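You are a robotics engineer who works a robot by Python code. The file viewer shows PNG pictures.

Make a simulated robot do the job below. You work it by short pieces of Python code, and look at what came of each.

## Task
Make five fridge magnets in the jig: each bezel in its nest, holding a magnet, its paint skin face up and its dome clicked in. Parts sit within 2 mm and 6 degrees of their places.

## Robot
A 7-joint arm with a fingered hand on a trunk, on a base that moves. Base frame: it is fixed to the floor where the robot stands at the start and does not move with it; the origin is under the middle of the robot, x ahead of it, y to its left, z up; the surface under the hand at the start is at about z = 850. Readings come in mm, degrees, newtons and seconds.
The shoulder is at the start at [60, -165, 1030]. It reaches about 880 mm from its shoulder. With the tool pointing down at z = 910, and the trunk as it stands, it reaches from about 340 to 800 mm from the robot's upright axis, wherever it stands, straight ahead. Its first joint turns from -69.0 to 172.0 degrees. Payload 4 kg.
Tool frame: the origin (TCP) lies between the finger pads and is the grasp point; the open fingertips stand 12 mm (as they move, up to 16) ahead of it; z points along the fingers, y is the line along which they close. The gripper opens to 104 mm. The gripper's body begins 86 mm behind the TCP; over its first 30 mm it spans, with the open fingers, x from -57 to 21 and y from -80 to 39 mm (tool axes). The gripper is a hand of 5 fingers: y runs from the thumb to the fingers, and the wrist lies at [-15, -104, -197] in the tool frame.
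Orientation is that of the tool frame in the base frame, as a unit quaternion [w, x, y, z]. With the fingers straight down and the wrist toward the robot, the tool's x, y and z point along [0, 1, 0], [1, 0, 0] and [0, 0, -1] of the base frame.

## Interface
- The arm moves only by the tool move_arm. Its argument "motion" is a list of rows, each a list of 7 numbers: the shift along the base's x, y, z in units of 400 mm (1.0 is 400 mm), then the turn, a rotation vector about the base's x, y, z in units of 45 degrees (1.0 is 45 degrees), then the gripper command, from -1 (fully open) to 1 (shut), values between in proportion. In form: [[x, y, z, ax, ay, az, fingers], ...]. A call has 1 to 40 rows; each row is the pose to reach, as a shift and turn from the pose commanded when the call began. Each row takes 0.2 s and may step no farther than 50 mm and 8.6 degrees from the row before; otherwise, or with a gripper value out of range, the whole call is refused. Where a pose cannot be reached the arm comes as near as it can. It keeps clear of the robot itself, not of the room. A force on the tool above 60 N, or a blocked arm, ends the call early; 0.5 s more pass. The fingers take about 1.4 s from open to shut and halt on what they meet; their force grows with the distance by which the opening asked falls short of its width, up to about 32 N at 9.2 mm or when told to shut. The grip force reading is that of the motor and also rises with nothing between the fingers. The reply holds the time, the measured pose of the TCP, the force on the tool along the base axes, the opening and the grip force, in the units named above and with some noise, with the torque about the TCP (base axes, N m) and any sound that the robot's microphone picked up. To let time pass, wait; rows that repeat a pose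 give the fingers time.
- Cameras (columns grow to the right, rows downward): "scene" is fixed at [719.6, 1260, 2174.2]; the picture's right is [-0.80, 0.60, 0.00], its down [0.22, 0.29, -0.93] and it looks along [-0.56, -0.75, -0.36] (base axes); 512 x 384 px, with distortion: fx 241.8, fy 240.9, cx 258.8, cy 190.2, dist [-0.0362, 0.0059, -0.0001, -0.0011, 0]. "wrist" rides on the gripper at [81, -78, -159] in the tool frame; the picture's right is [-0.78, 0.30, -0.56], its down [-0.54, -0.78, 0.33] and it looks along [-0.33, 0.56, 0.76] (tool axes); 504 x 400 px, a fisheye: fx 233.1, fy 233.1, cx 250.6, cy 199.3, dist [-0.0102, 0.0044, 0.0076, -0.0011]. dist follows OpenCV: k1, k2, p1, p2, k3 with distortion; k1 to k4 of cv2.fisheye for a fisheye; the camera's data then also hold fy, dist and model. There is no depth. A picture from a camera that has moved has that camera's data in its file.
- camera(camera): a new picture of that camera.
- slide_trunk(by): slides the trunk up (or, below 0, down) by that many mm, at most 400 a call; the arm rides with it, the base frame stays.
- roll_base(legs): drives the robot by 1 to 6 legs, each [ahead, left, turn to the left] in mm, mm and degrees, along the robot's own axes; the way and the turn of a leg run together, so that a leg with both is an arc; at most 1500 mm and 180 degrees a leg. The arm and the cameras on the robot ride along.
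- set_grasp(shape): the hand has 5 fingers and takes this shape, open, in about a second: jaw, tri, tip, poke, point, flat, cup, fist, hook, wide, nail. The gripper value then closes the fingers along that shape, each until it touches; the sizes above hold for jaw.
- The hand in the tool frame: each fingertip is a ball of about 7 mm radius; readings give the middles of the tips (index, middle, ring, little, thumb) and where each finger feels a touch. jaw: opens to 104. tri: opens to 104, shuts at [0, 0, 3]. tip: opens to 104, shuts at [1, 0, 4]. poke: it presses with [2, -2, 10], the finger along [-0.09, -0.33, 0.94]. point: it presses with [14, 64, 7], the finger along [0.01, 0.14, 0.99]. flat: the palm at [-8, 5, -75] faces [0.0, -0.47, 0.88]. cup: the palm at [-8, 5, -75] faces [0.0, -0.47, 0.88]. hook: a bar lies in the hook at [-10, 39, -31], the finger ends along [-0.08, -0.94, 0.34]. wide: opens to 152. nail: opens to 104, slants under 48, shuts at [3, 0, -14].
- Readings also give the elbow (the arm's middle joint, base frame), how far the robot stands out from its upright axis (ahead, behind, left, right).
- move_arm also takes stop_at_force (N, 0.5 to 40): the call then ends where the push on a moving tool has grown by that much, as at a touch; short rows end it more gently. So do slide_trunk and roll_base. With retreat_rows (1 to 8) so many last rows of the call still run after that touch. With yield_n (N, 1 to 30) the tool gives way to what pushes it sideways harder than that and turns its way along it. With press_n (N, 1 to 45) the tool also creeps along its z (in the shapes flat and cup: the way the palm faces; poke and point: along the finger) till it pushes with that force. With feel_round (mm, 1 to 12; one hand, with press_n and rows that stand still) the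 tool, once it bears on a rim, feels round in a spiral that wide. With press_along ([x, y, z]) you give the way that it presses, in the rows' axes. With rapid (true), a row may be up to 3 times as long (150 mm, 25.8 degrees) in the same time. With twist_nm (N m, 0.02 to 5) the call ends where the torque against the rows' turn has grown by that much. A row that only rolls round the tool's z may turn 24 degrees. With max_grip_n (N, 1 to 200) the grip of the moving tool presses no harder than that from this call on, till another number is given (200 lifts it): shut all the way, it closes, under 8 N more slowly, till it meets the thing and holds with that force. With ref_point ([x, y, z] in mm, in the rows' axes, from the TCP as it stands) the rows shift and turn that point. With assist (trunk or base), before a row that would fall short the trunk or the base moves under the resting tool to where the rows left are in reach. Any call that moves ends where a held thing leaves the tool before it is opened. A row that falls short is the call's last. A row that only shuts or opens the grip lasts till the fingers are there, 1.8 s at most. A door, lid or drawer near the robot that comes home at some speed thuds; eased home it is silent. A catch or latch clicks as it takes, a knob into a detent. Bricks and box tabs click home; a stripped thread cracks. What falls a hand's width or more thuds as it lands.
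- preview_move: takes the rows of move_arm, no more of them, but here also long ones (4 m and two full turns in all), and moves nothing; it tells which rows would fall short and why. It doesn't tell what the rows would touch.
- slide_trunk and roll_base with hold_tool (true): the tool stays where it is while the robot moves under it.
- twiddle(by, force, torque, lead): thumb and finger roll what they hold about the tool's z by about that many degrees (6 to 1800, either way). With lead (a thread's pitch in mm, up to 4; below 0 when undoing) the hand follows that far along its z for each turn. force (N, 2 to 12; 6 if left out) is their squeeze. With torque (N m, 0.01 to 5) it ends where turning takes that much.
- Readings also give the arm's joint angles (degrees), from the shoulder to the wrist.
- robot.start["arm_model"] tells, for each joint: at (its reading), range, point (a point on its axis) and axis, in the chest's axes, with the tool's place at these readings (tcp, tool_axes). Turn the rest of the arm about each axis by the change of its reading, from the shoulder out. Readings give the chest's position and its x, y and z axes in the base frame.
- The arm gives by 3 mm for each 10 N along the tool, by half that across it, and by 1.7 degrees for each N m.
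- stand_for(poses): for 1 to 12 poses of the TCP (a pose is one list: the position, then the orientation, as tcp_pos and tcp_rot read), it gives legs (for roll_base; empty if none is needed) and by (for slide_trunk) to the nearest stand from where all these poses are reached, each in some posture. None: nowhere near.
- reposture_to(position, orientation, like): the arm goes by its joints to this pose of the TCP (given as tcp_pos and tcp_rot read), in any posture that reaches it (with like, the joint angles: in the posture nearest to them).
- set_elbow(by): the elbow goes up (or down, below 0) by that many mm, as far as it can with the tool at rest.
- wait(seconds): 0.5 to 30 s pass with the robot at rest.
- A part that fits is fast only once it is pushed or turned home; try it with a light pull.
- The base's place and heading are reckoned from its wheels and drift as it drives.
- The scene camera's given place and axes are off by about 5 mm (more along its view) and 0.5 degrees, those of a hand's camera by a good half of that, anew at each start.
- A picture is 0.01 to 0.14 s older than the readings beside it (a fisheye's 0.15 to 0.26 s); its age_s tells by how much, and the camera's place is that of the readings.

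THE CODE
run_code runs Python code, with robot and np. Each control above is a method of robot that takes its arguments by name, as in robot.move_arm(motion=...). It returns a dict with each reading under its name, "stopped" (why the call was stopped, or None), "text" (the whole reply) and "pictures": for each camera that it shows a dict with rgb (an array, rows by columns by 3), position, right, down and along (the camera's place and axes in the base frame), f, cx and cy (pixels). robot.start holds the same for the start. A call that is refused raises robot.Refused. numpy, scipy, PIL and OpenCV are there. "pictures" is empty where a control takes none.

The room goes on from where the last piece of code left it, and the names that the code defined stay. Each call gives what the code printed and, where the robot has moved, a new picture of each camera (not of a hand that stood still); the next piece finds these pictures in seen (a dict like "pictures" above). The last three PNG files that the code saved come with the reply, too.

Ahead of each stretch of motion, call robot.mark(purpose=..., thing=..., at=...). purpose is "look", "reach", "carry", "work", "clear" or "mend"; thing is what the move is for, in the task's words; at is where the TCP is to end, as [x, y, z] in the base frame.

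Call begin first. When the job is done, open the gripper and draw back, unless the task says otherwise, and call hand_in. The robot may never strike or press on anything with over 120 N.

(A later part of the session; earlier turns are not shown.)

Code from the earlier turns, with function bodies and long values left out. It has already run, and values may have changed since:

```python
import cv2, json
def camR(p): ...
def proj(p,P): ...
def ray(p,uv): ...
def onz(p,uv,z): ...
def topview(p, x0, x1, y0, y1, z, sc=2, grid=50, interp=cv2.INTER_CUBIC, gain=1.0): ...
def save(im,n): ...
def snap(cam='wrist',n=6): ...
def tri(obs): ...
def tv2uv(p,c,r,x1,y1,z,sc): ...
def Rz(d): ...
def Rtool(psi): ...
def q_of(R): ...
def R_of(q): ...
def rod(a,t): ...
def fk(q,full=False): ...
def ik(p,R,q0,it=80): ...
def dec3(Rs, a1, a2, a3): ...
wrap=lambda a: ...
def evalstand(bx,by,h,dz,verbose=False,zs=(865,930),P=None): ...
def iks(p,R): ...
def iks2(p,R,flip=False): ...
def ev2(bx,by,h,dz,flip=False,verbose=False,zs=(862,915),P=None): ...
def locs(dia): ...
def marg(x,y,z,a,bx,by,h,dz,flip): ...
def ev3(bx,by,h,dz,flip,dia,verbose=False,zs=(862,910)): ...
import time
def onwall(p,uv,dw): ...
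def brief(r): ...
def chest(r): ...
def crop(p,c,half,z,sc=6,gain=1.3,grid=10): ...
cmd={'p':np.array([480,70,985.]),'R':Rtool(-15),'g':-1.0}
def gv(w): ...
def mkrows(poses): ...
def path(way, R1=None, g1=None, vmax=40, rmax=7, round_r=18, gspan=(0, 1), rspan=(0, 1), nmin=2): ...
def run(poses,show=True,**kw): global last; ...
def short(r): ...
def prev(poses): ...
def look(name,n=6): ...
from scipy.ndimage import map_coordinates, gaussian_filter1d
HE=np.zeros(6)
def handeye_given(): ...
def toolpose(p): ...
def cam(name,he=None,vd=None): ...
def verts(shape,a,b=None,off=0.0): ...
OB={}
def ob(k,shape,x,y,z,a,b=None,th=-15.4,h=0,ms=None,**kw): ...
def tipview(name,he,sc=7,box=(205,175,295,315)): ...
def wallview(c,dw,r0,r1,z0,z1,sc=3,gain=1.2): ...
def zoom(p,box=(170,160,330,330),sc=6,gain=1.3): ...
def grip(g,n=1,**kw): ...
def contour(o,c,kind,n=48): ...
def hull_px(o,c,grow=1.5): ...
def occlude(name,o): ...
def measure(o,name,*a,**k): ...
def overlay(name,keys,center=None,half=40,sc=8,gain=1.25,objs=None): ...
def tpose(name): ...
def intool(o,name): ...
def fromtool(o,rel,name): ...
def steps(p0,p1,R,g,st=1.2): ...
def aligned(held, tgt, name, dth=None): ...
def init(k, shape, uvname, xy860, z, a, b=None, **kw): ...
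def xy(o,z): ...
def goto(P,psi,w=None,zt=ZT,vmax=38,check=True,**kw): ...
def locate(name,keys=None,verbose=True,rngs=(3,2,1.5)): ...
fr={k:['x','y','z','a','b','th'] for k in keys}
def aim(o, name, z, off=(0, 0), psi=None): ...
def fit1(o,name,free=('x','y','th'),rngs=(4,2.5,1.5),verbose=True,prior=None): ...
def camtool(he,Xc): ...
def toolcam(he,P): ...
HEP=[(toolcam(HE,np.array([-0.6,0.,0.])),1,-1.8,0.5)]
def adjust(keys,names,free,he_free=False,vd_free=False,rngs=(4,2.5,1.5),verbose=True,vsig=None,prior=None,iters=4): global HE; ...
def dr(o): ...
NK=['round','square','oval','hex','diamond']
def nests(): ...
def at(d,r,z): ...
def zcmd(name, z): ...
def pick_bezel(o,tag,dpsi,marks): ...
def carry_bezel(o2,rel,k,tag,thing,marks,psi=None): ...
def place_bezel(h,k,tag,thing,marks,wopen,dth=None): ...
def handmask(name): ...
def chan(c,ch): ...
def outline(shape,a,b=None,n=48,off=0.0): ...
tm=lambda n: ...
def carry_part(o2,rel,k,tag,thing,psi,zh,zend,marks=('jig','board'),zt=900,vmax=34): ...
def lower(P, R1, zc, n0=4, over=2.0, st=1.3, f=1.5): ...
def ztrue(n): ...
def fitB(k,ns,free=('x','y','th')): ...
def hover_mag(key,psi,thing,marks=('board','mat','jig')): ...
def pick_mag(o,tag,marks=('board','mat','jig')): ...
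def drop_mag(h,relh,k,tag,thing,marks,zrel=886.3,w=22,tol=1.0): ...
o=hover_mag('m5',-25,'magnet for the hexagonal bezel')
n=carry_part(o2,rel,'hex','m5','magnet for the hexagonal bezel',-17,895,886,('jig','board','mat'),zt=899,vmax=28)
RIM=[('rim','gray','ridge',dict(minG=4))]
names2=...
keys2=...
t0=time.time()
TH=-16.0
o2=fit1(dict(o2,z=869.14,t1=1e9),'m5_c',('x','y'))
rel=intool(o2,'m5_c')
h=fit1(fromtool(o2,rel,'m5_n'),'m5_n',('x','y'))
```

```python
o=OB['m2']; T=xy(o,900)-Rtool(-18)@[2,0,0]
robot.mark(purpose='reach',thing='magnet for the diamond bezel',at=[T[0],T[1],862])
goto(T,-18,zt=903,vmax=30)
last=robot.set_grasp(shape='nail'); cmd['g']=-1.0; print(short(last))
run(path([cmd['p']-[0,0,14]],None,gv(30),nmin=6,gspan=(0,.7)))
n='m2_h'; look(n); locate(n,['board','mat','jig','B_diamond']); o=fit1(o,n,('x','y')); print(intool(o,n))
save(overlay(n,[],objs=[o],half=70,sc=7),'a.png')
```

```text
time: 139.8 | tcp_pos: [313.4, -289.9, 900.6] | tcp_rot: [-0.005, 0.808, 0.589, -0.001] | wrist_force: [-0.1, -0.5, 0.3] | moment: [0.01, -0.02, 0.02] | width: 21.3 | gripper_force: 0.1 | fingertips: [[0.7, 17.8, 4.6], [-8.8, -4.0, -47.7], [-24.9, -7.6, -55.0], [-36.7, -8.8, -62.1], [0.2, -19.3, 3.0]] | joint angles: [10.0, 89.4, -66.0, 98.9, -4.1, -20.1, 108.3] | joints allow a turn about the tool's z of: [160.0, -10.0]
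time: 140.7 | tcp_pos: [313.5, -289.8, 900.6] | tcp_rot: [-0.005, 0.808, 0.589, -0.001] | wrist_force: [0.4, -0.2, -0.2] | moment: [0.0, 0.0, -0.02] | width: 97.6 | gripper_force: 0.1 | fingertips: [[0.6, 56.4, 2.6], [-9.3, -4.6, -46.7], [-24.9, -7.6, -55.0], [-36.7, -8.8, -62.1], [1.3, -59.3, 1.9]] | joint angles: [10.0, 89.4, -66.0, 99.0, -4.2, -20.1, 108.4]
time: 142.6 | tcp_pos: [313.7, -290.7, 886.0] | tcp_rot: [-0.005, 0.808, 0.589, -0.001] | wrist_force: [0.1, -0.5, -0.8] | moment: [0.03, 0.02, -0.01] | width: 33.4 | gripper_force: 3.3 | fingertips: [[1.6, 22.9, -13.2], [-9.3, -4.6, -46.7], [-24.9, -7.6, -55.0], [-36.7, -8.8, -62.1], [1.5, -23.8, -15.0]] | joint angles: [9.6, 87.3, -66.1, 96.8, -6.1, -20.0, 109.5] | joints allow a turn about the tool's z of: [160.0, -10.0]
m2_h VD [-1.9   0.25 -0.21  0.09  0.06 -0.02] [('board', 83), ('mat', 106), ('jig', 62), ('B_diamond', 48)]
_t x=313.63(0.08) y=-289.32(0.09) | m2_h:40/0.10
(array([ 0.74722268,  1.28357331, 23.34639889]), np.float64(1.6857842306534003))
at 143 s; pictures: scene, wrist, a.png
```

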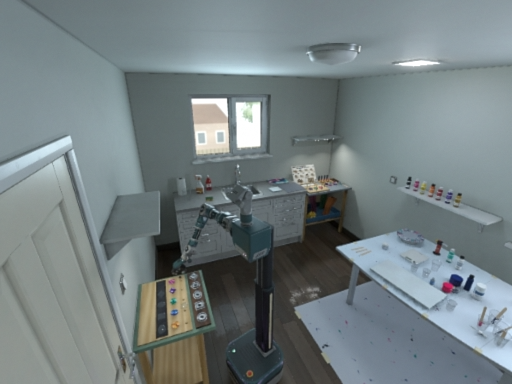

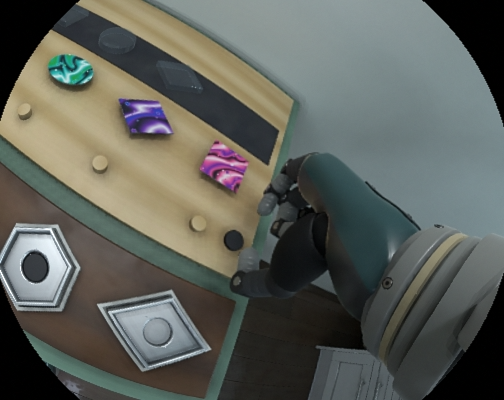

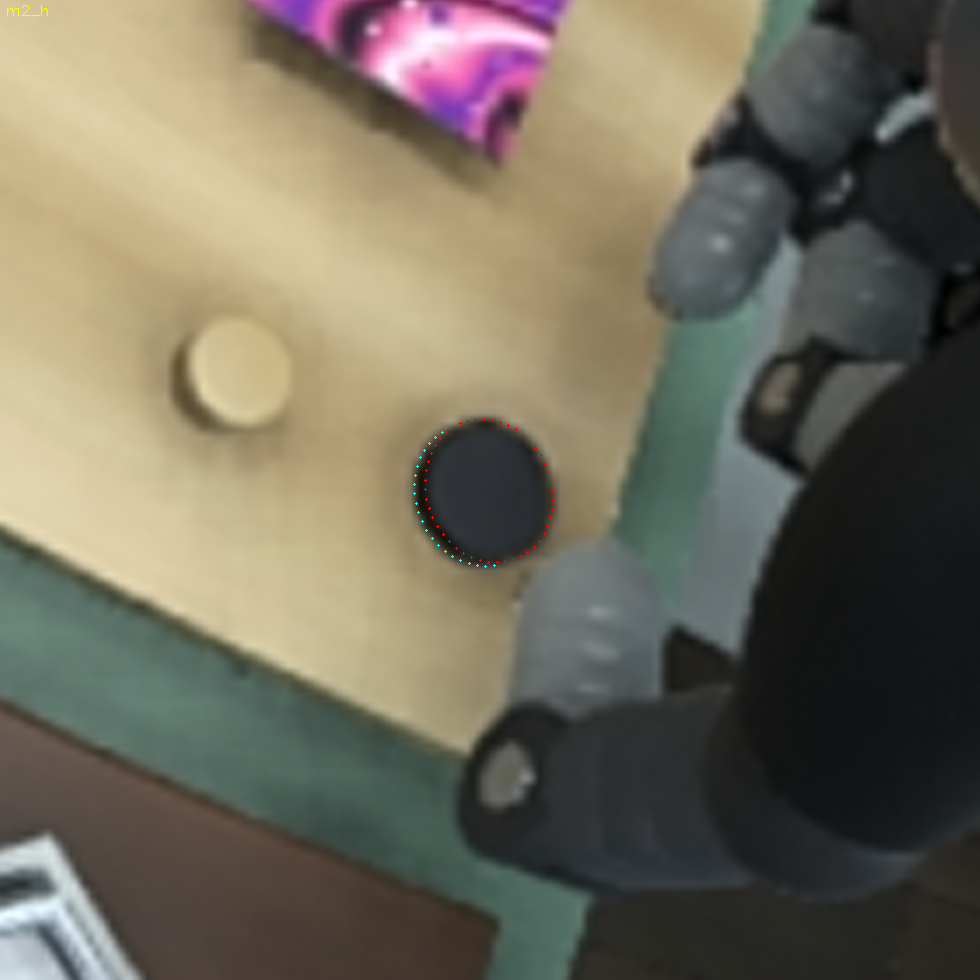

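```python
fitB('diamond',['m2_h','m5_h','m5_c'])
P,R1=aim(o,'m2_h',859,(1.5,0.2)); print(P-cmd['p'])
run(path([P+[0,0,12],P],R1,vmax=11,round_r=5),stop_at_force=2.5)
n='m2_g'; look(n,4); locate(n,['board','mat','jig','B_diamond']); o1=fit1(o,n,('x','y')); rel=intool(o1,n); print(rel,ztrue(n))
assert abs(rel[0][0]-1.5)<2 and abs(rel[0][1])<3.5
run([(cmd['p'],cmd['R'],cmd['g'])]*5,press_n=3)
n='m2_g2'; look(n,4); locate(n,['board','mat','jig','B_diamond']); o1=fit1(o,n,('x','y')); rel=intool(o1,n); print(rel,ztrue(n))
save(np.hstack([overlay(n,[],objs=[o1],half=48,sc=7) for n in('m2_g','m2_g2')]),'a.png')
```

```text
_t x=227.21(0.05) y=-225.52(0.06) th=-15.90(0.16) | m2_h:48/0.30 m5_h:48/0.10 m5_c:48/0.20
   off nest diamond -0.58 -1.3
[  0.66336427  -0.89790421 -27.        ]
time: 144.2 | tcp_pos: [314.7, -292.0, 858.8] | tcp_rot: [-0.005, 0.808, 0.589, -0.001] | wrist_force: [0.0, 0.4, -0.7] | moment: [-0.01, 0.01, 0.02] | width: 29.8 | gripper_force: 0.1 | fingertips: [[2.2, 21.9, -13.8], [-9.3, -4.6, -46.7], [-24.9, -7.6, -55.0], [-36.7, -8.8, -62.1], [2.5, -23.3, -15.1]] | joint angles: [8.5, 83.1, -65.6, 92.2, -9.6, -19.2, 111.3] | joints allow a turn about the tool's z of: [160.0, -10.0]
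m2_g VD [-0.2   0.75  0.2   0.09  0.01  0.04] [('board', 73), ('mat', 98), ('jig', 47), ('B_diamond', 48), ('B_diamond', 28)]
_t x=313.58(0.09) y=-289.34(0.08) | m2_g:38/0.10
(array([ 1.60549485,  0.309872  , -2.74240041]), np.float64(1.6553238173026479)) 858.7098609045488
time: 145.5 | tcp_pos: [313.5, -292.5, 853.2] | tcp_rot: [-0.003, 0.808, 0.589, -0.001] | wrist_force: [-0.7, -0.1, -0.3] | mean force: [0.08, -0.01, 0.04] | moment: [-0.03, 0.02, 0.01] | width: 29.8 | gripper_force: 0.1 | fingertips: [[2.2, 21.9, -13.8], [-9.3, -4.6, -46.7], [-24.9, -7.6, -55.0], [-36.7, -8.8, -62.1], [2.5, -23.3, -15.1]] | touch: [[7.0, 17.6, -6.4], -, -, -, -] | joint angles: [8.2, 82.2, -65.4, 91.2, -10.5, -19.0, 111.7] | joints allow a turn about the tool's z of: [190.0, -310.0]
m2_g2 VD [-1.06  1.33  0.53  0.03 -0.    0.05] [('board', 71), ('mat', 96), ('jig', 44), ('B_diamond', 48), ('B_diamond', 29)]
_t x=313.49(0.08) y=-289.32(0.07) | m2_g2:41/0.10
(array([ 1.02681896,  0.76100884, -8.53397152]), np.float64(1.6801662382804459)) 853.016522552155
at 146 s; pictures: scene, wrist, a.png
```

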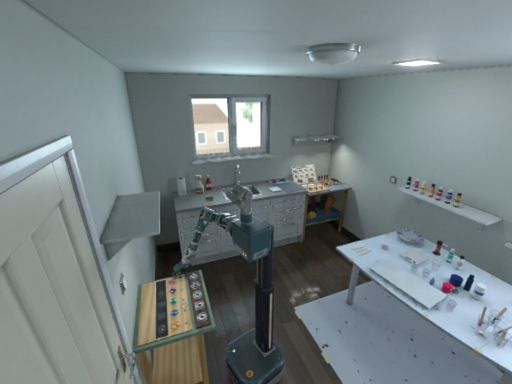

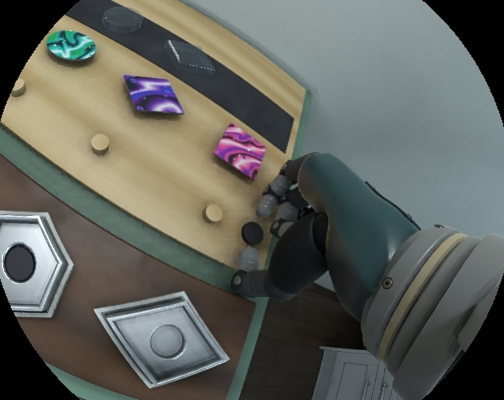

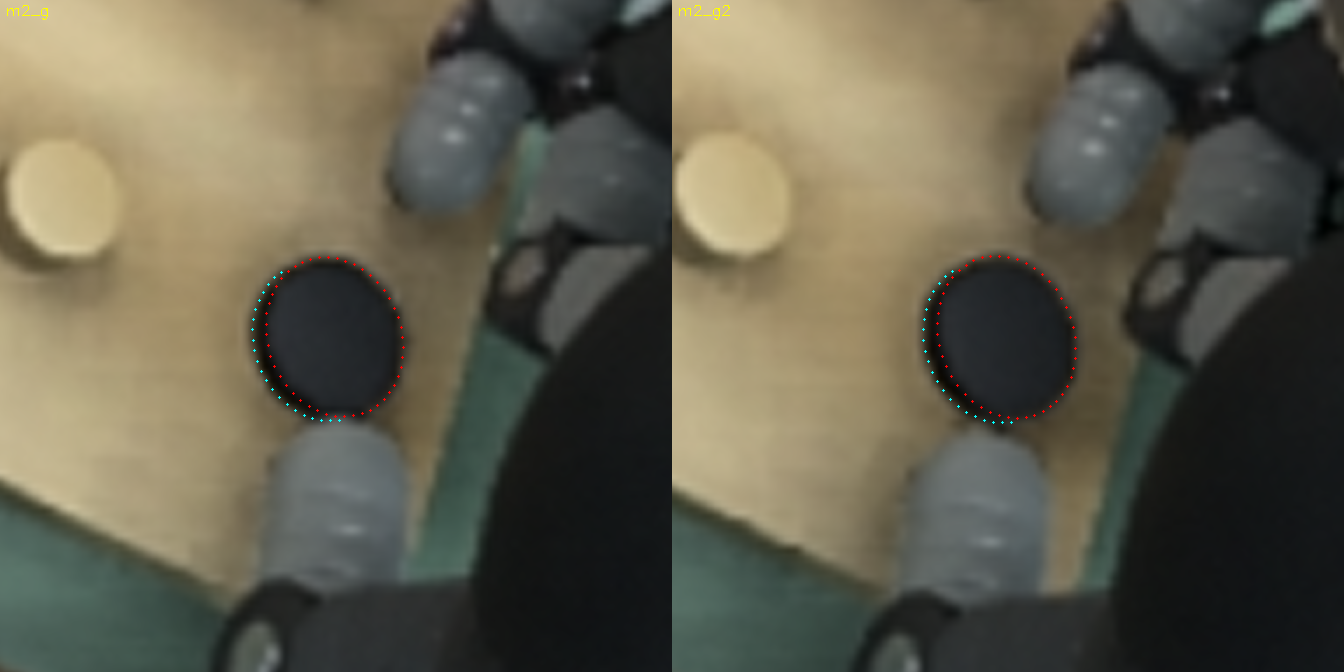

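```python
run([(cmd['p'],cmd['R'],cmd['g'])]*4+[(cmd['p'],cmd['R'],1.0)]*3,press_n=3,max_grip_n=5)
n='m2_c'; look(n); locate(n,['board','mat','jig','B_diamond']); o2=fit1(o1,n,('x','y')); rel=intool(o2,n); print(rel,ztrue(n))
save(overlay(n,[],objs=[o2],half=40,sc=10),'a.png')
```

```text
time: 147.8 | tcp_pos: [313.0, -292.8, 852.7] | tcp_rot: [-0.002, 0.809, 0.588, -0.001] | wrist_force: [-1.4, -0.5, 3.0] | mean force: [0.07, -0.45, 2.65] | moment: [-0.03, 0.01, -0.02] | width: 14.1 | gripper_force: 4.7 | fingertips: [[2.6, 14.7, -12.7], [-8.9, -4.8, -51.1], [-24.9, -7.7, -60.0], [-35.5, -8.3, -65.5], [3.1, -16.3, -15.7]] | touch: [[3.7, 9.1, -10.1], -, -, -, [1.8, -11.0, -9.3]] | joint angles: [7.9, 82.0, -65.2, 91.0, -10.9, -19.1, 112.1] | joints allow a turn about the tool's z of: [200.0, -310.0]
m2_c VD [-2.01 -0.53 -1.38  0.09  0.06  0.06] [('board', 70), ('mat', 95), ('jig', 44), ('B_diamond', 48), ('B_diamond', 26)]
_t x=313.09(0.12) y=-289.28(0.09) | m2_c:26/0.12
(array([  1.93575713,   0.32889661, -10.191602  ]), np.float64(1.7579338011838033)) 851.9341511011175
at 148 s; pictures: scene, wrist, a.png
```

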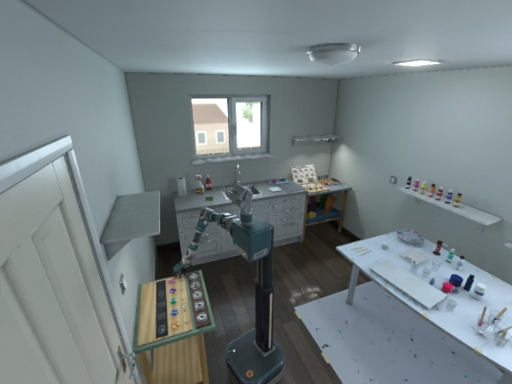

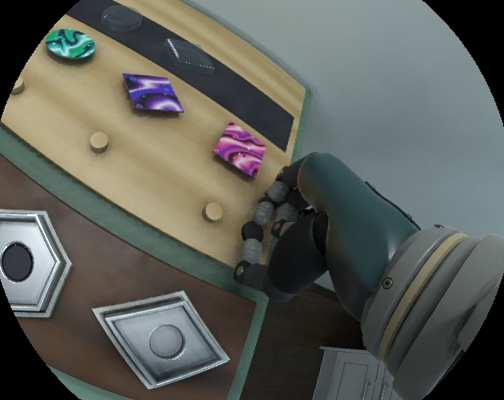

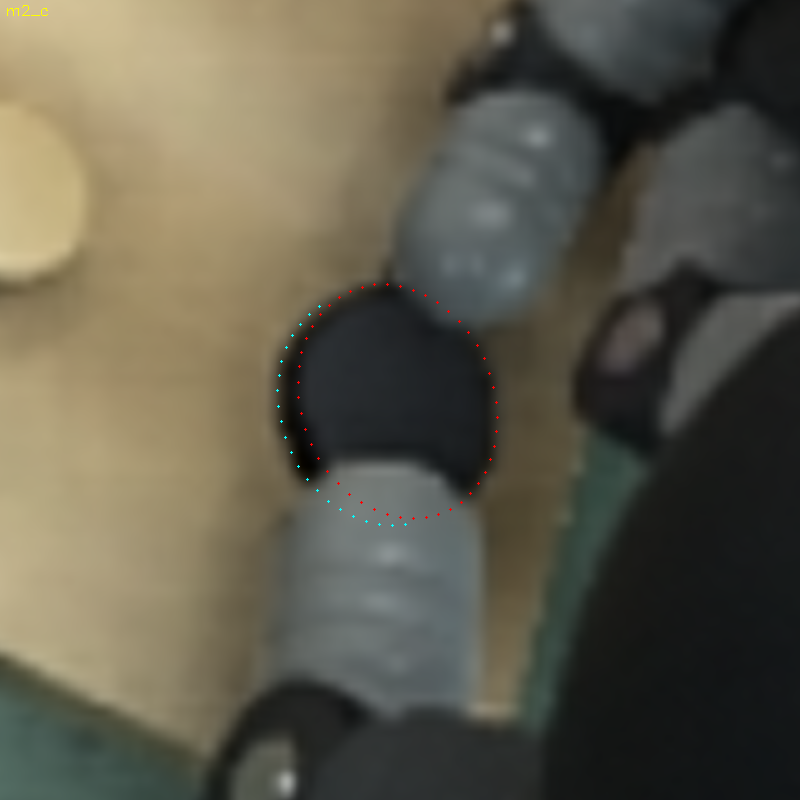

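```python
OB['m2']['t1']=tm('m2_c')
B=OB['B_diamond']; T=xy(B,880)-Rtool(-17)@np.r_[rel[0][:2],0]
robot.mark(purpose='carry',thing='magnet for the diamond bezel',at=[T[0],T[1],869])
p0=cmd['p'].copy(); ps=[(p0+[0,0,z],cmd['R'],1.0) for z in(5,13,21)]
c0=dict(cmd); cmd['p']=ps[-1][0]; ps+=path([p0+[0,0,34],[T[0],T[1],p0[2]+34],T],Rtool(-17),vmax=24,round_r=8); cmd.update(c0)
run(ps)
n='m2_n'; look(n); occlude(n,fromtool(o2,rel,n)); locate(n,['jig','board','mat','B_hex','B_oval'])
h=fit1(fromtool(o2,rel,n),n,('x','y')); print(intool(h,n),h['x']-B['x'],h['y']-B['y'])
save(overlay(n,[],objs=[h,B],half=50,sc=9),'a.png')
```

```text
time: 151.2 | tcp_pos: [227.1, -227.7, 878.0] | tcp_rot: [-0.002, 0.803, 0.596, 0.0] | wrist_force: [-0.4, -0.1, 0.2] | moment: [-0.03, 0.02, -0.05] | width: 13.2 | gripper_force: 4.6 | fingertips: [[2.8, 12.8, -13.0], [-9.3, -2.2, -56.8], [-24.8, -4.4, -63.9], [-36.3, -5.9, -70.3], [3.9, -15.7, -13.7]] | touch: [[2.5, 8.8, -8.6], -, -, -, [1.5, -10.9, -6.9]] | joint angles: [-0.5, 90.5, -70.8, 111.4, -30.0, -35.3, 132.1] | joints allow a turn about the tool's z of: [140.0, -20.0]
m2_n VD [-2.8  -0.6  -1.31  0.02 -0.02  0.03] [('jig', 60), ('board', 88), ('mat', 112), ('B_hex', 47), ('B_oval', 48)]
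_t x=225.28(0.16) y=-222.36(0.12) | m2_n:19/0.22
(array([  2.98210261,  -1.22139056, -10.18104853]), np.float64(1.7579338011838033)) -1.923546414989488 3.159227681495736
at 151 s; pictures: scene, wrist, a.png
```

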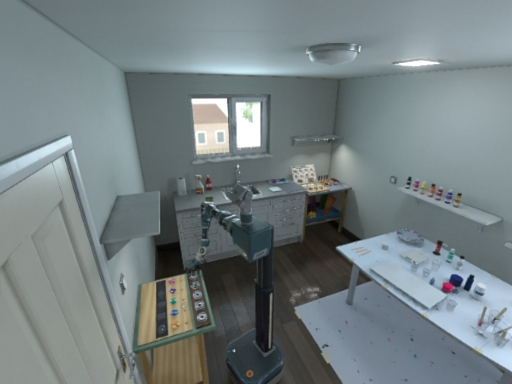

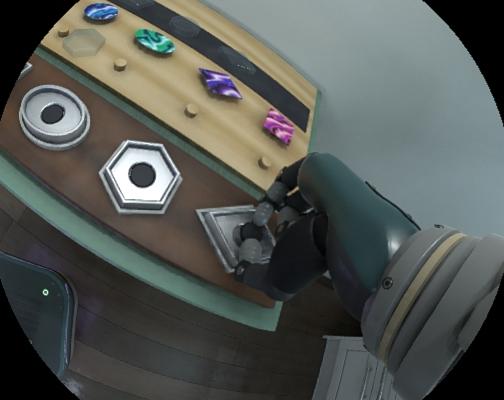

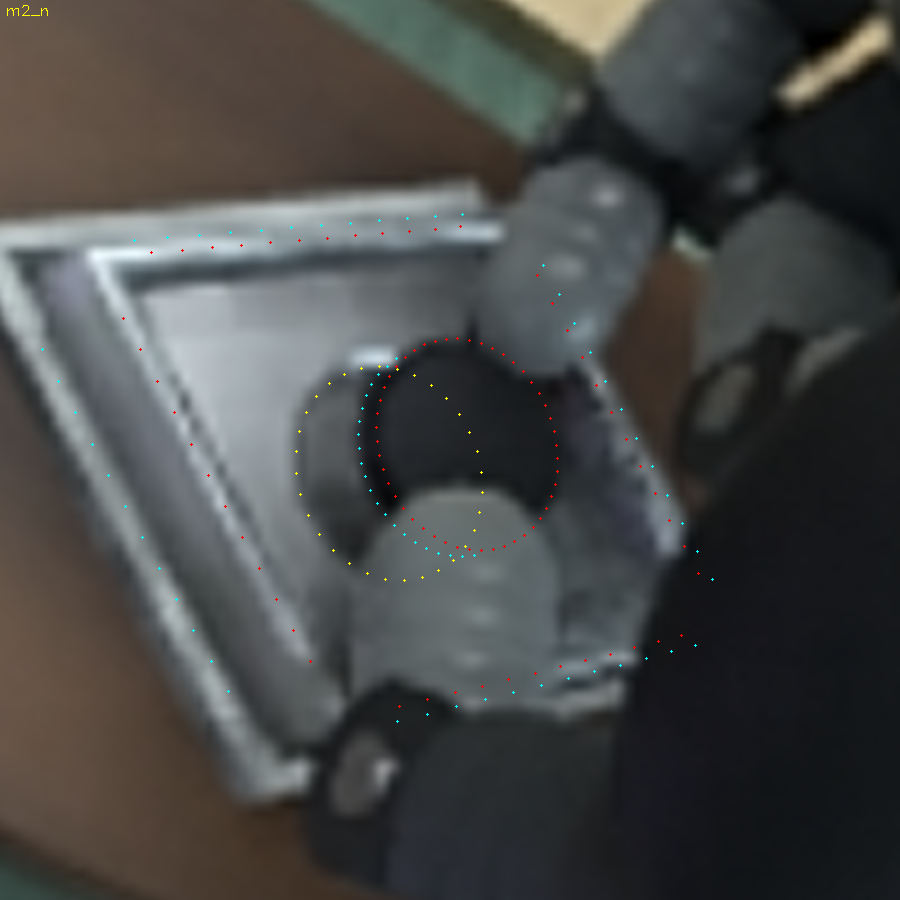

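```python
h=fit1(fromtool(o2,(np.array([2,-.2,-8.2]),0.),n),n,('x','y')); relh=intool(h,n); print(relh)
drop_mag(h,relh,'diamond','m2','magnet for the diamond bezel',('jig','board','mat','B_hex','B_oval'),zrel=869.5,w=25)
```

```text
_t x=226.02(0.16) y=-223.39(0.13) | m2_n:16/0.18
(array([ 2.19794202, -0.21102449, -8.19896189]), np.float64(0.0))
corr [ 1.19 -2.13  0.  ]
time: 152.3 | tcp_pos: [230.1, -227.3, 869.2] | tcp_rot: [-0.002, 0.803, 0.596, 0.0] | wrist_force: [0.2, -0.6, 0.3] | moment: [0.0, 0.0, 0.01] | width: 13.2 | gripper_force: 4.8 | fingertips: [[2.8, 12.8, -13.0], [-9.3, -2.2, -56.8], [-24.8, -4.4, -63.9], [-36.3, -5.9, -70.3], [3.9, -15.7, -13.7]] | touch: [[2.1, 10.3, -8.0], -, -, -, [1.3, -10.7, -6.8]] | joint angles: [-0.5, 89.0, -70.7, 109.6, -30.3, -34.8, 132.0] | joints allow a turn about the tool's z of: [150.0, -20.0]
m2_p0 VD [-1.59 -0.11  0.49  0.05 -0.03  0.07] [('jig', 59), ('board', 86), ('mat', 107), ('B_hex', 48), ('B_oval', 40)]
err [1.39 0.11] tcp z 869.5 in hand [ 2.03  0.27 -8.2 ]
time: 152.8 | tcp_pos: [227.8, -227.1, 869.9] | tcp_rot: [-0.001, 0.803, 0.596, 0.001] | wrist_force: [-0.4, 0.8, 0.4] | moment: [-0.02, -0.01, 0.0] | width: 13.2 | gripper_force: 5.2 | fingertips: [[2.8, 12.8, -13.0], [-9.3, -2.2, -56.8], [-24.8, -4.4, -63.9], [-36.3, -5.9, -70.3], [3.9, -15.7, -13.7]] | touch: [[1.8, 8.8, -7.6], -, -, -, [1.6, -10.6, -7.2]] | joint angles: [-0.6, 89.1, -70.8, 109.8, -30.6, -34.9, 132.3] | joints allow a turn about the tool's z of: [150.0, -20.0]
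m2_p1 VD [-0.84  0.95 -0.52  0.02  0.02  0.07] [('jig', 54), ('board', 84), ('mat', 107), ('B_hex', 47), ('B_oval', 40)]
err [0.52 0.22] tcp z 869.5 in hand [ 2.01  0.19 -8.2 ]
time: 154.2 | tcp_pos: [227.3, -227.2, 870.1] | tcp_rot: [-0.001, 0.803, 0.596, 0.001] | wrist_force: [-0.8, -0.4, 2.7] | mean force: [0.07, 0.27, 0.76] | moment: [0.04, -0.01, 0.01] | width: 24.8 | gripper_force: 0.1 | fingertips: [[1.7, 19.6, -14.1], [-9.2, -4.1, -50.4], [-25.1, -6.2, -57.1], [-36.7, -6.3, -65.1], [2.3, -21.4, -14.3]] | touch: [[0.9, 23.0, -7.5], -, -, -, [6.2, -23.5, -8.2]] | joint angles: [-0.7, 89.2, -70.8, 109.8, -30.8, -34.9, 132.5] | joints allow a turn about the tool's z of: [150.0, -20.0]
m2_o VD [-1.07  0.99 -0.52  0.01 -0.02  0.08] [('jig', 56), ('board', 84), ('mat', 107), ('B_hex', 48), ('B_oval', 40)]
at 154 s; pictures: scene, wrist, a.png
```

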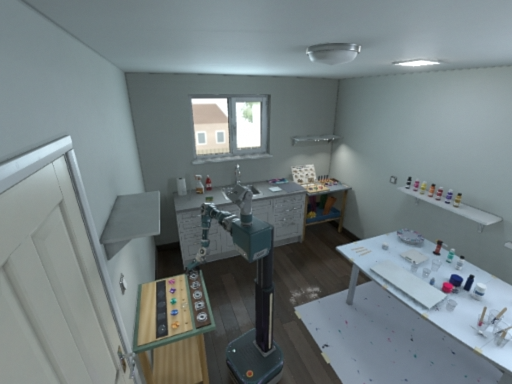

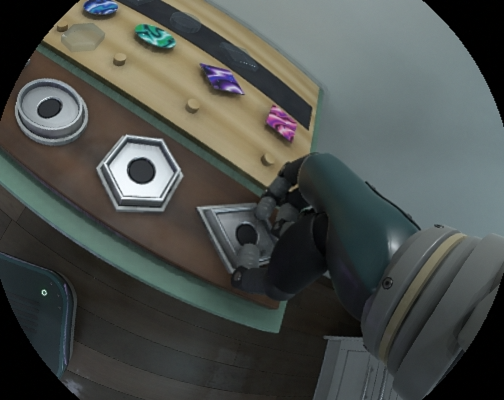

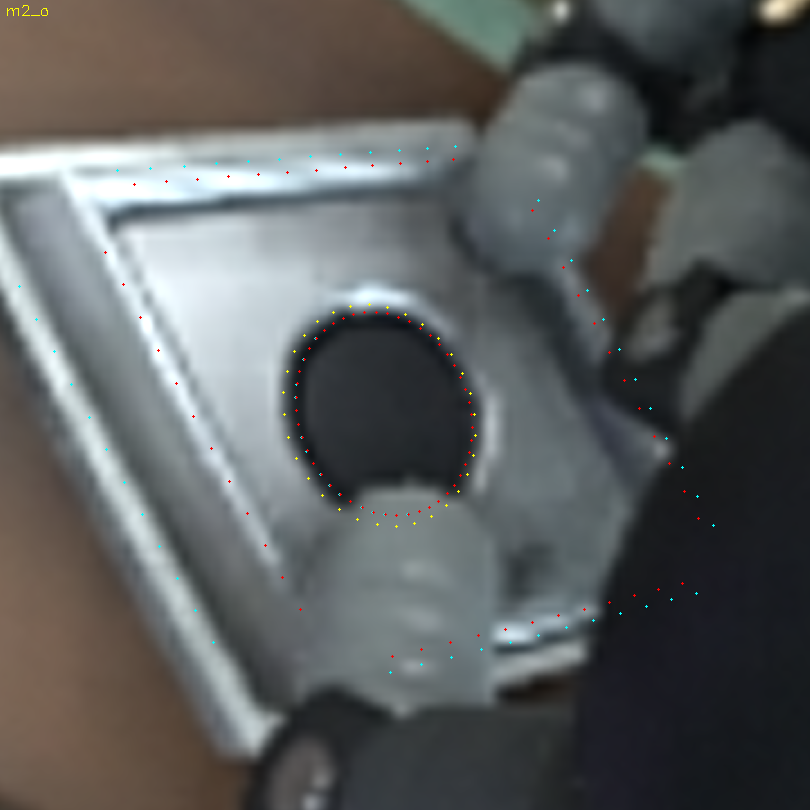

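```python
HEP.append((toolcam(HE,np.array([0.,0.,0.])),2,-1.3,0.4))
o=OB['s_square']; T=xy(o,900)-Rtool(TH)@[0,-1,0]
robot.mark(purpose='reach',thing='square paint skin',at=[T[0],T[1],873])
p0=cmd['p'].copy()
ps=path([[p0[0],p0[1],896],[T[0],T[1],904],T+[0,0,2]],Rtool(TH),vmax=32,round_r=9); print(prev(ps)); run(ps)
last=robot.set_grasp(shape='tri'); cmd['g']=-1.0; print(short(last))
n='ssq_h'; look(n); locate(n,['board','mat','jig','B_hex','B_diamond'])
save(overlay(n,['s_square'],half=45,sc=9),'a.png')
save(overlay(n,['B_diamond'],half=60,sc=7),'b.png')
```

```text
every row is in reach
time: 157.2 | tcp_pos: [388.4, -268.8, 899.7] | tcp_rot: [-0.001, 0.798, 0.603, 0.002] | wrist_force: [0.5, 0.8, -0.2] | moment: [0.03, -0.01, -0.02] | width: 25.1 | gripper_force: 0.1 | fingertips: [[1.7, 19.6, -14.1], [-9.5, -4.2, -46.1], [-25.2, -7.2, -55.4], [-35.5, -7.4, -61.6], [1.2, -20.7, -15.0]] | joint angles: [17.5, 80.6, -61.1, 93.5, 23.0, -23.9, 75.4] | joints allow a turn about the tool's z of: [170.0, -10.0]
time: 158.2 | tcp_pos: [388.7, -268.8, 899.8] | tcp_rot: [-0.001, 0.798, 0.603, 0.002] | wrist_force: [0.2, -0.1, 1.0] | moment: [0.02, 0.0, 0.02] | width: 95.0 | gripper_force: 0.0 | fingertips: [[6.8, 57.1, 2.4], [-8.7, 55.3, 4.6], [-25.2, -7.2, -55.4], [-35.5, -7.4, -61.6], [1.6, -56.8, 2.1]] | joint angles: [17.5, 80.6, -61.1, 93.5, 23.0, -23.9, 75.4]
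ssq_h VD [-2.02  0.39 -1.43  0.05  0.01 -0.06] [('board', 100), ('mat', 106), ('jig', 26), ('B_hex', 19), ('B_diamond', 13)]
at 158 s; pictures: scene, wrist, a.png, b.png
```

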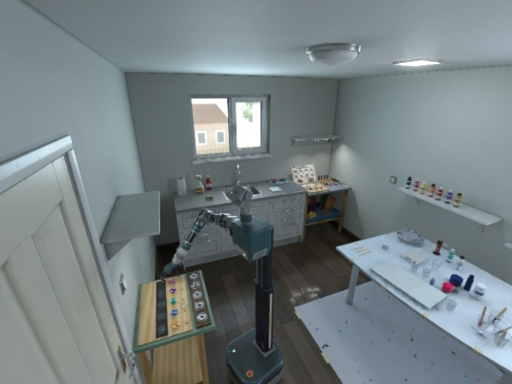

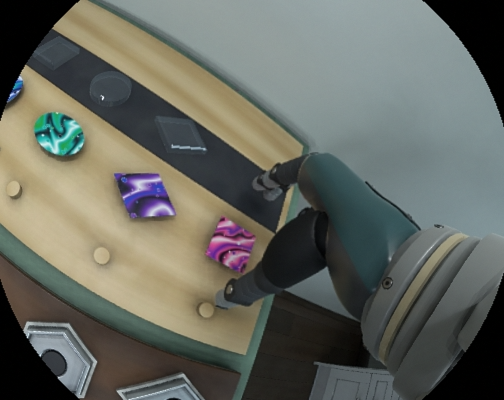

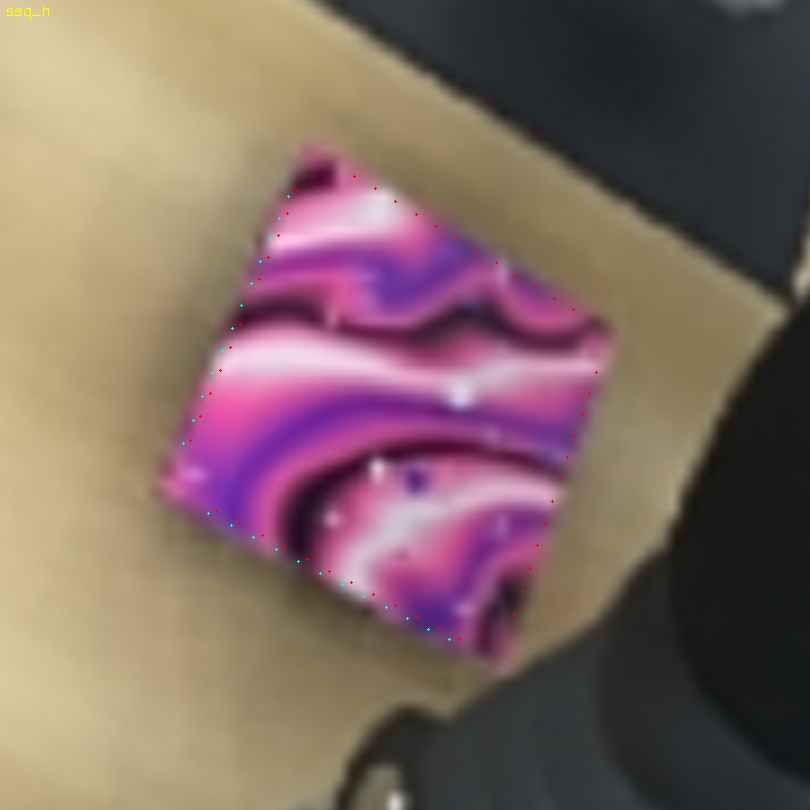

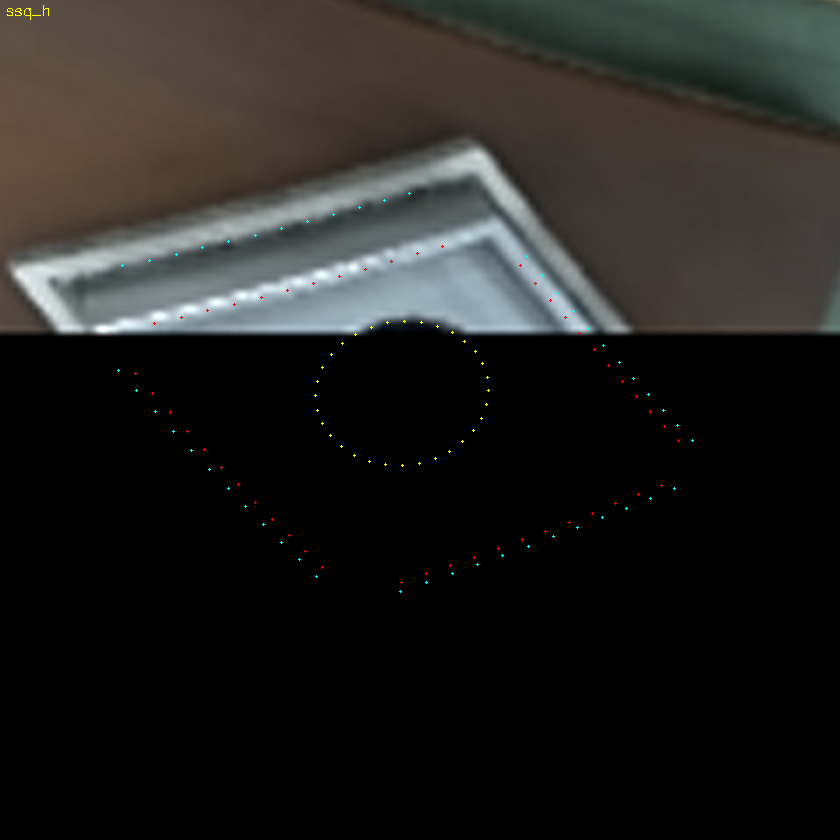

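```python
def _measure(o,name,kind,ch,pol,rng=3.0,minG=3.0,sel=None,mask=True):
    c=cam(name); P3,N3,face=contour(o,c,kind); uv=proj(c,P3); T3=np.cross([0,0,1],N3)
    tv=proj(c,P3+T3*.3)-uv; tv/=np.linalg.norm(tv,axis=1)[:,None]; nv=np.c_[tv[:,1],-tv[:,0]]
    nv*=np.sign(((proj(c,P3+N3*.3)-uv)*nv).sum(1))[:,None]
    ss=np.arange(-rng-1.5,rng+1.51,.1)
    def prof(im):
        out=0
        for dt in(-.7,0,.7):
            q=uv[:,None,:]+ss[None,:,None]*nv[:,None,:]+dt*tv[:,None,:]
            out=out+cv2.remap(im,q[...,0].astype(np.float32),q[...,1].astype(np.float32),cv2.INTER_CUBIC)/3
        return out
    if pol in('rgb','outer'):
        pr=prof(np.ascontiguousarray(c['rgb'].astype(np.float32)))
        G=np.sqrt((gaussian_filter1d(pr,4,axis=1,order=1)**2).mean(2))*10
    else:
        pr=prof(np.ascontiguousarray(chan(c,ch)))
        if pol in('ridge','valley'): G=gaussian_filter1d(pr,8,axis=1); G=(G-G.mean(1,keepdims=True))*(1 if pol=='ridge' else -1)
        else:
            G=gaussian_filter1d(pr,4,axis=1,order=1)*10; G=np.abs(G) if pol==0 else G*pol
    Gi=np.where(np.abs(ss)<=rng,G,-1e9); j=Gi.argmax(1); g=Gi.max(1)
    if pol=='outer':
        pk=np.zeros_like(G,bool); pk[:,1:-1]=(G[:,1:-1]>=G[:,:-2])&(G[:,1:-1]>G[:,2:]); pk&=(Gi>np.maximum(minG,0.5*g)[:,None])
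        j=np.where(pk.any(1),G.shape[1]-1-pk[:,::-1].argmax(1),j); g=G[np.arange(len(j)),j]
    d=ss[j]; ok=(g>minG)&(np.abs(d)<rng-.15)
    ui=uv.round().astype(int); ins=(ui[:,0]>2)&(ui[:,0]<501)&(ui[:,1]>2)&(ui[:,1]<397); ok&=ins
    if mask: ok&=handmask(name)[np.clip(ui[:,1],0,399),np.clip(ui[:,0],0,503)]>0
    if sel=='far': ok&=~face
    if sel=='near': ok&=face
    return dict(idx=np.where(ok)[0],tg=(uv+d[:,None]*nv)[ok],nv=nv[ok],name=name,kind=kind,g=g[ok])
SK=[('sil',None,'outer',dict(minG=7))]
for k,r_,a_,b_ in(('s_diamond',-53.4,33.5,24),('s_oval',46.6,30,20),('s_round',146.6,24,None),('s_hex',246.6,22.3,None),('s_square',-153.4,21.2,None)):
    X=at(443.3,r_,867.9); OB[k].update(x=X[0],y=X[1],z=867.9,a=a_,b=b_,th=TH,ms=SK,h=2,sig=.5,n=96); fr[k]=['x','y','z','a','b','th','h']
names2=['W2','W3','bsq_h','bsq_n','bdi_h','bdi_n','bhx_h','bhx_n','bov_h','bov_n','bro_h','bro_n','bro_o','m1_h','m1_c','m1_n','m3_h','m3_c','m3_n','m3_o','m4_h','m4_c','m4_n','m4_o','m5_h','m5_c','m5_n','m5_o','m2_h','m2_g2','m2_n','m2_o','ssq_h']
keys2=['mat','jig','board','n_round','n_oval','n_hex','m1','m3','m4','m5','m2','s_hex','s_square','s_round','s_oval','s_diamond','B_round','B_square','B_oval','B_hex','B_diamond']
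fr['B_oval']=['x','y','z','th']
M=adjust(keys2,names2,fr,True,True,rngs=(2.5,2,1.5),verbose=1,iters=3,vsig=(1.0,0.06))
for k in keys2: print(k,dr(OB[k]),end='; ')
save(np.hstack([overlay(n,[k],half=36,sc=6) for n,k in(('ssq_h','s_square'),('ssq_h','s_diamond'),('m4_h','s_diamond'))]),'a.png')
save(np.hstack([overlay(n,[k],half=36,sc=6) for n,k in(('m4_h','s_oval'),('m3_c','s_round'),('m3_c','s_hex'))]),'b.png')
```

```text
mat x=515.93(0.39) y=-98.25(0.48) z=858.90(0.46) a=249.69(0.20) b=35.24(0.03) th=-15.88(0.05) | 33 fits, worst [(0.19, 'bov_h'), (0.19, 'bro_h')]
jig x=283.22(0.34) y=-31.96(0.43) z=862.45(0.46) a=259.53(0.21) b=47.95(0.05) th=-15.87(0.05) h=-0.58(0.34) | 28 fits, worst [(0.58, 'W3'), (1.1, 'ssq_h')]
board x=496.84(0.39) y=-92.77(0.48) z=857.87(0.46) a=259.46(0.21) b=154.74(0.14) th=-15.87(0.05) | 33 fits, worst [(0.2, 'm1_n'), (0.39, 'bsq_h')]
n_round x=337.67(0.39) y=159.80(0.45) z=868.37(0.48) a=30.44(0.04) | W2:48/0.10 W3:48/0.10 bsq_n:48/0.11 bov_n:48/0.10
n_oval x=283.10(0.35) y=-31.99(0.43) z=868.65(0.48) a=36.61(0.07) b=26.72(0.06) th=-15.90(0.29) | 5 fits, worst [(0.12, 'bdi_n'), (0.2, 'W2')]
n_hex x=255.84(0.36) y=-127.88(0.44) z=868.94(0.51) a=29.14(0.06) th=-15.79(0.29) | W2:22/0.11 W3:19/0.10 bdi_n:48/0.09
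m1 x=431.16(0.39) y=133.42(0.46) z=870.64(0.48) a=9.79(0.05) h=3.54(0.20) | 7 fits, worst [(0.1, 'bsq_n'), (0.1, 'm1_h')]
m3 x=376.51(0.35) y=-58.57(0.44) z=870.65(0.47) a=9.86(0.05) h=3.50(0.20) | 8 fits, worst [(0.1, 'm1_h'), (0.19, 'm3_h')]
m4 x=349.25(0.37) y=-154.60(0.45) z=870.68(0.49) a=9.79(0.07) h=3.67(0.28) | 5 fits, worst [(0.1, 'bdi_n'), (0.11, 'W2')]
m5 x=321.93(0.41) y=-250.59(0.48) z=870.51(0.50) a=9.86(0.08) h=3.22(0.23) | 7 fits, worst [(0.18, 'm4_o'), (0.3, 'bhx_n')]
m2 x=314.66(0.42) y=-288.82(0.49) z=862.35(0.49) a=9.92(0.06) h=2.83(0.19) | 9 fits, worst [(0.1, 'm5_h'), (0.19, 'm5_c')]
s_hex x=493.52(0.40) y=115.68(0.48) z=868.52(0.46) a=22.47(0.04) th=-16.23(0.22) h=0.29(0.13) | 15 fits, worst [(0.22, 'm1_n'), (0.94, 'bro_o')]
s_square x=386.37(0.42) y=-269.18(0.48) z=868.54(0.47) a=21.33(0.06) th=-15.23(0.16) h=0.52(0.14) | 17 fits, worst [(0.22, 'ssq_h'), (0.3, 'bro_h')]
s_round x=466.38(0.37) y=19.62(0.46) z=868.23(0.46) a=23.93(0.04) h=0.63(0.11) | 19 fits, worst [(0.25, 'm2_o'), (0.29, 'm5_n')]
s_oval x=439.02(0.36) y=-76.41(0.45) z=868.11(0.46) a=29.85(0.04) b=19.90(0.05) th=-15.74(0.15) h=0.08(0.10) | 25 fits, worst [(0.31, 'W2'), (0.31, 'W3')]
s_diamond x=410.76(0.38) y=-177.20(0.46) z=868.26(0.46) a=32.44(0.12) b=24.40(0.09) th=-14.30(0.14) h=2.06(0.13) | 21 fits, worst [(0.32, 'ssq_h'), (0.7, 'm3_h')]
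B_round x=337.76(0.39) y=160.27(0.45) z=878.46(0.52) a=27.78(0.05) | m3_n:48/0.10 m3_o:48/0.10 m4_n:14/0.05 m4_o:10/0.05
B_square x=310.92(0.36) y=63.33(0.43) z=876.94(0.47) th=-15.43(0.17) a=25.25(0.04) | 5 fits, worst [(0.11, 'm5_o'), (0.19, 'm5_n')]
B_oval x=283.07(0.35) y=-32.02(0.43) z=877.85(0.46) th=-14.34(0.28) | 6 fits, worst [(0.25, 'm4_o'), (0.28, 'm2_n')]
B_hex x=255.87(0.36) y=-128.42(0.43) z=877.69(0.46) th=-15.35(0.18) a=26.20(0.03) | 14 fits, worst [(0.31, 'm5_n'), (0.31, 'm5_o')]
B_diamond x=228.20(0.39) y=-224.87(0.46) z=878.16(0.47) th=-15.95(0.13) a=40.21(0.12) b=29.28(0.08) | 21 fits, worst [(0.8, 'm2_g2'), (0.8, 'm2_h')]
HE [-1.1   3.72 -4.17  0.25  0.09 -0.16] [0.41 0.35 0.37 0.03 0.02 0.04]
mat [523.02  47.77]; jig [281.06  47.34]; board [503.16  47.77]; n_round [280.54 246.69]; n_oval [280.95  47.28]; n_hex [281.18 -52.4 ]; m1 [377.68 247.1 ]; m3 [378.06  47.48]; m4 [378.34 -52.34]; m5 [ 378.53 -152.14]; m2 [ 382.08 -190.9 ]; s_hex [442.51 247.23]; s_square [ 445.6  -152.25]; s_round [442.9  147.42]; s_oval [443.08  47.56]; s_diamond [443.69 -57.11]; B_round [280.5  247.16]; B_square [281.42 146.57]; B_oval [280.93  47.25]; B_hex [281.36 -52.92]; B_diamond [ 281.35 -153.26];
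at 158 s; pictures: a.png, b.png
```

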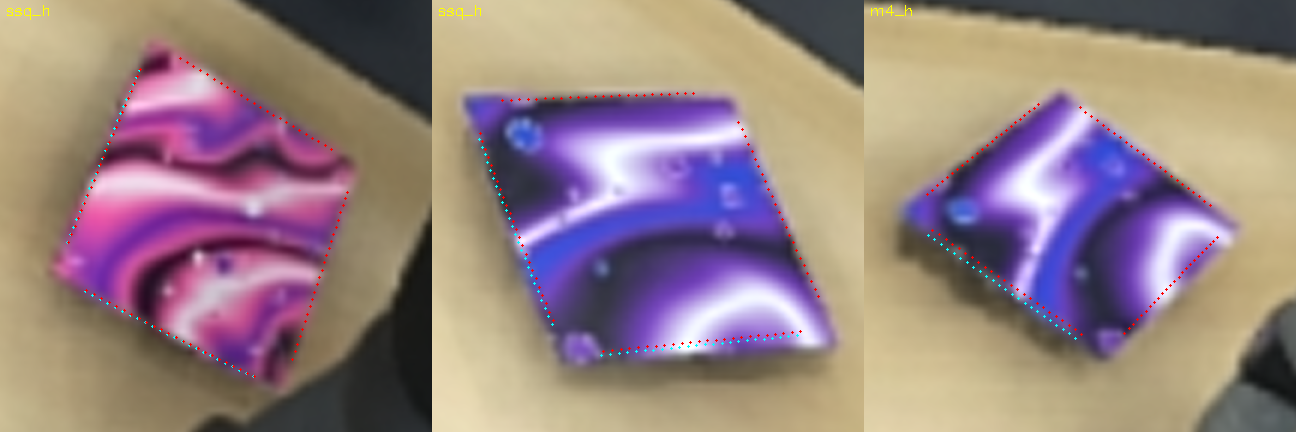

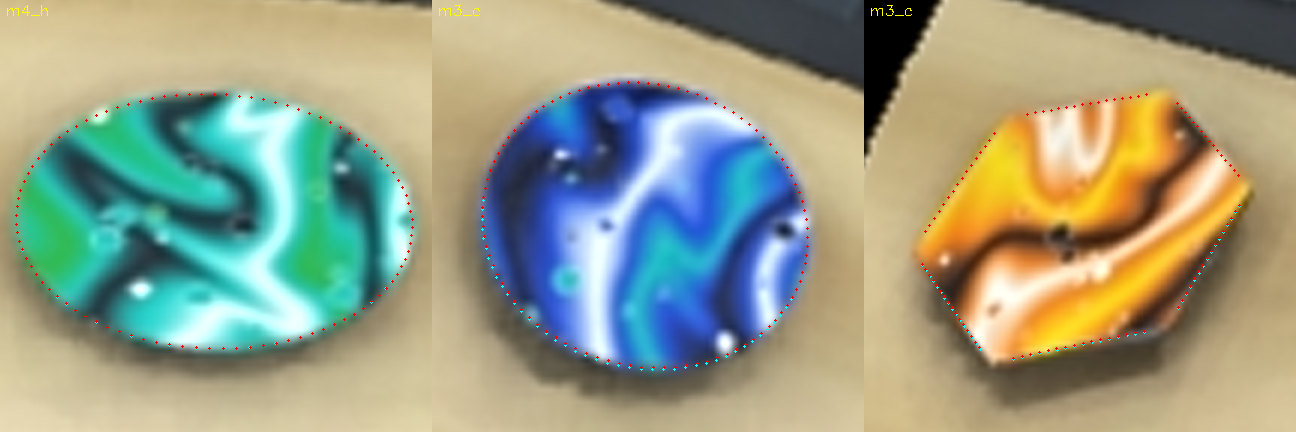

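```python
TH=-15.88; ed=Rz(TH)[:,0]; er=Rz(TH)[:,1]
OB['n_square'].update(x=(OB['n_round']['x']+OB['n_oval']['x'])/2,y=(OB['n_round']['y']+OB['n_oval']['y'])/2); NE=nests()
for k in NK: OB['B_'+k]['z']=877.7; OB['s_'+k].update(h=0.6,z=868.3)
X=at(443.3,-58.5,868.3); OB['s_diamond'].update(x=X[0],y=X[1],a=34,b=24.2,th=TH)
OB['s_diamond'].update(fit1(OB['s_diamond'],['ssq_h','m4_h','m4_c','m5_h','m2_h','bdi_n'],('x','y','a','b','th'),rngs=(2,1.5))); print(dr(OB['s_diamond']))
save(np.hstack([overlay(n,['s_diamond'],half=36,sc=6) for n in('ssq_h','m5_h','m4_h')]),'b.png')
def pick_skin(o,tag,dpsi,w,marks,zg=872.3,gn=5,offx=0.0,nmin=2):
    n=tag+'_h'
    P,R1=aim(o,n,zcmd(n,zg),(offx,-0.6),None if dpsi is None else o['th']+dpsi); print('corr',(P-cmd['p']).round(2))
    run(path([P+[0,0,12],P],R1,gv(w),vmax=11,round_r=5,rspan=(0,.5),gspan=(0,.45),nmin=nmin),stop_at_force=2.5); cmd['p'][:2]=P[:2]
    n=tag+'_g'; look(n,4); locate(n,list(marks)); o1=fit1(o,n,rngs=(3,2,1.5)); rel=intool(o1,n); print(rel,ztrue(n))
    assert abs(rel[0][0]-offx)<3.5 and abs(rel[0][1])<4
    dz=zg-ztrue(n); dz=dz if abs(dz)>1.0 else 0; dx=rel[0][0]-offx; dx=dx if abs(dx)>1.5 else 0
    assert abs(dz)<4
    P=cmd['p']+[0,0,dz]+cmd['R'][:,0]*dx
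    run(([(P,cmd['R'],cmd['g'])]*2 if dz or dx else [])+[(P,cmd['R'],1.0)],max_grip_n=gn)
    n=tag+'_c'; look(n); locate(n,list(marks)); o2=fit1(o1,n,rngs=(3,2,1.5)); rel=intool(o2,n); print(rel,ztrue(n))
    return o1,o2,rel
o=OB['s_square']
o1,o2,rel=pick_skin(o,'ssq',0,55,['board','mat','jig','s_diamond','s_oval'],nmin=7); o['t1']=tm('ssq_c')
save(np.hstack([overlay('ssq_g',[],objs=[o1],half=45,sc=7),overlay('ssq_c',[],objs=[o2],half=45,sc=7)]),'a.png')
```

```text
_t x=409.97(0.03) y=-177.27(0.04) a=33.88(0.11) b=24.93(0.08) th=-15.40(0.14) | 6 fits, worst [(0.19, 'm2_h'), (0.2, 'ssq_h')]
[442.82 -58.32]
corr [ -0.45  -2.16 -28.45]
time: 160.1 | tcp_pos: [386.5, -271.1, 870.9] | tcp_rot: [-0.003, 0.795, 0.607, 0.002] | wrist_force: [-0.1, 0.7, -0.7] | moment: [0.02, 0.02, -0.01] | width: 54.9 | gripper_force: 0.0 | fingertips: [[9.1, 34.8, 4.7], [-8.5, 34.0, 4.5], [-25.2, -7.2, -55.4], [-36.0, -7.4, -61.5], [-0.2, -35.7, 2.6]] | joint angles: [16.0, 76.8, -60.8, 88.4, 20.4, -21.3, 75.6] | joints allow a turn about the tool's z of: [180.0, -10.0]
ssq_g VD [-0.54 -0.1   0.31  0.01 -0.11  0.03] [('board', 86), ('mat', 90), ('jig', 28), ('s_diamond', 94), ('s_oval', 96)]
_t x=386.67(0.10) y=-269.17(0.09) th=-15.90(0.40) | ssq_g:79/0.20
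(array([ 0.42599366, -0.03924797,  3.43975327]), np.float64(-0.6468380622805725)) 871.3182854212616
time: 161.7 | tcp_pos: [386.7, -271.2, 871.3] | tcp_rot: [-0.003, 0.795, 0.607, 0.002] | wrist_force: [0.6, 0.1, 0.4] | mean force: [0.15, 0.04, -0.18] | moment: [0.03, -0.01, 0.02] | width: 39.9 | gripper_force: 4.6 | fingertips: [[9.5, 26.2, 4.4], [-9.0, 25.8, 4.2], [-25.4, -7.4, -61.0], [-36.2, -8.6, -65.6], [0.9, -27.6, 3.2]] | touch: [[8.9, 21.3, 4.5], [-8.6, 20.5, 4.4], -, -, [-0.1, -21.5, 3.3]] | joint angles: [16.0, 76.8, -60.8, 88.5, 20.4, -21.3, 75.6] | joints allow a turn about the tool's z of: [180.0, -10.0]
ssq_c VD [-0.46 -0.27 -1.17  0.01 -0.11  0.04] [('board', 85), ('mat', 89), ('jig', 27), ('s_diamond', 96), ('s_oval', 95)]
_t x=387.50(0.26) y=-269.77(0.11) th=-14.76(0.58) | ssq_c:42/0.21
(array([0.32159473, 0.60334152, 2.36212843]), np.float64(0.4837841820615463)) 870.9805777710338
at 162 s; pictures: scene, wrist, b.png, a.png
```

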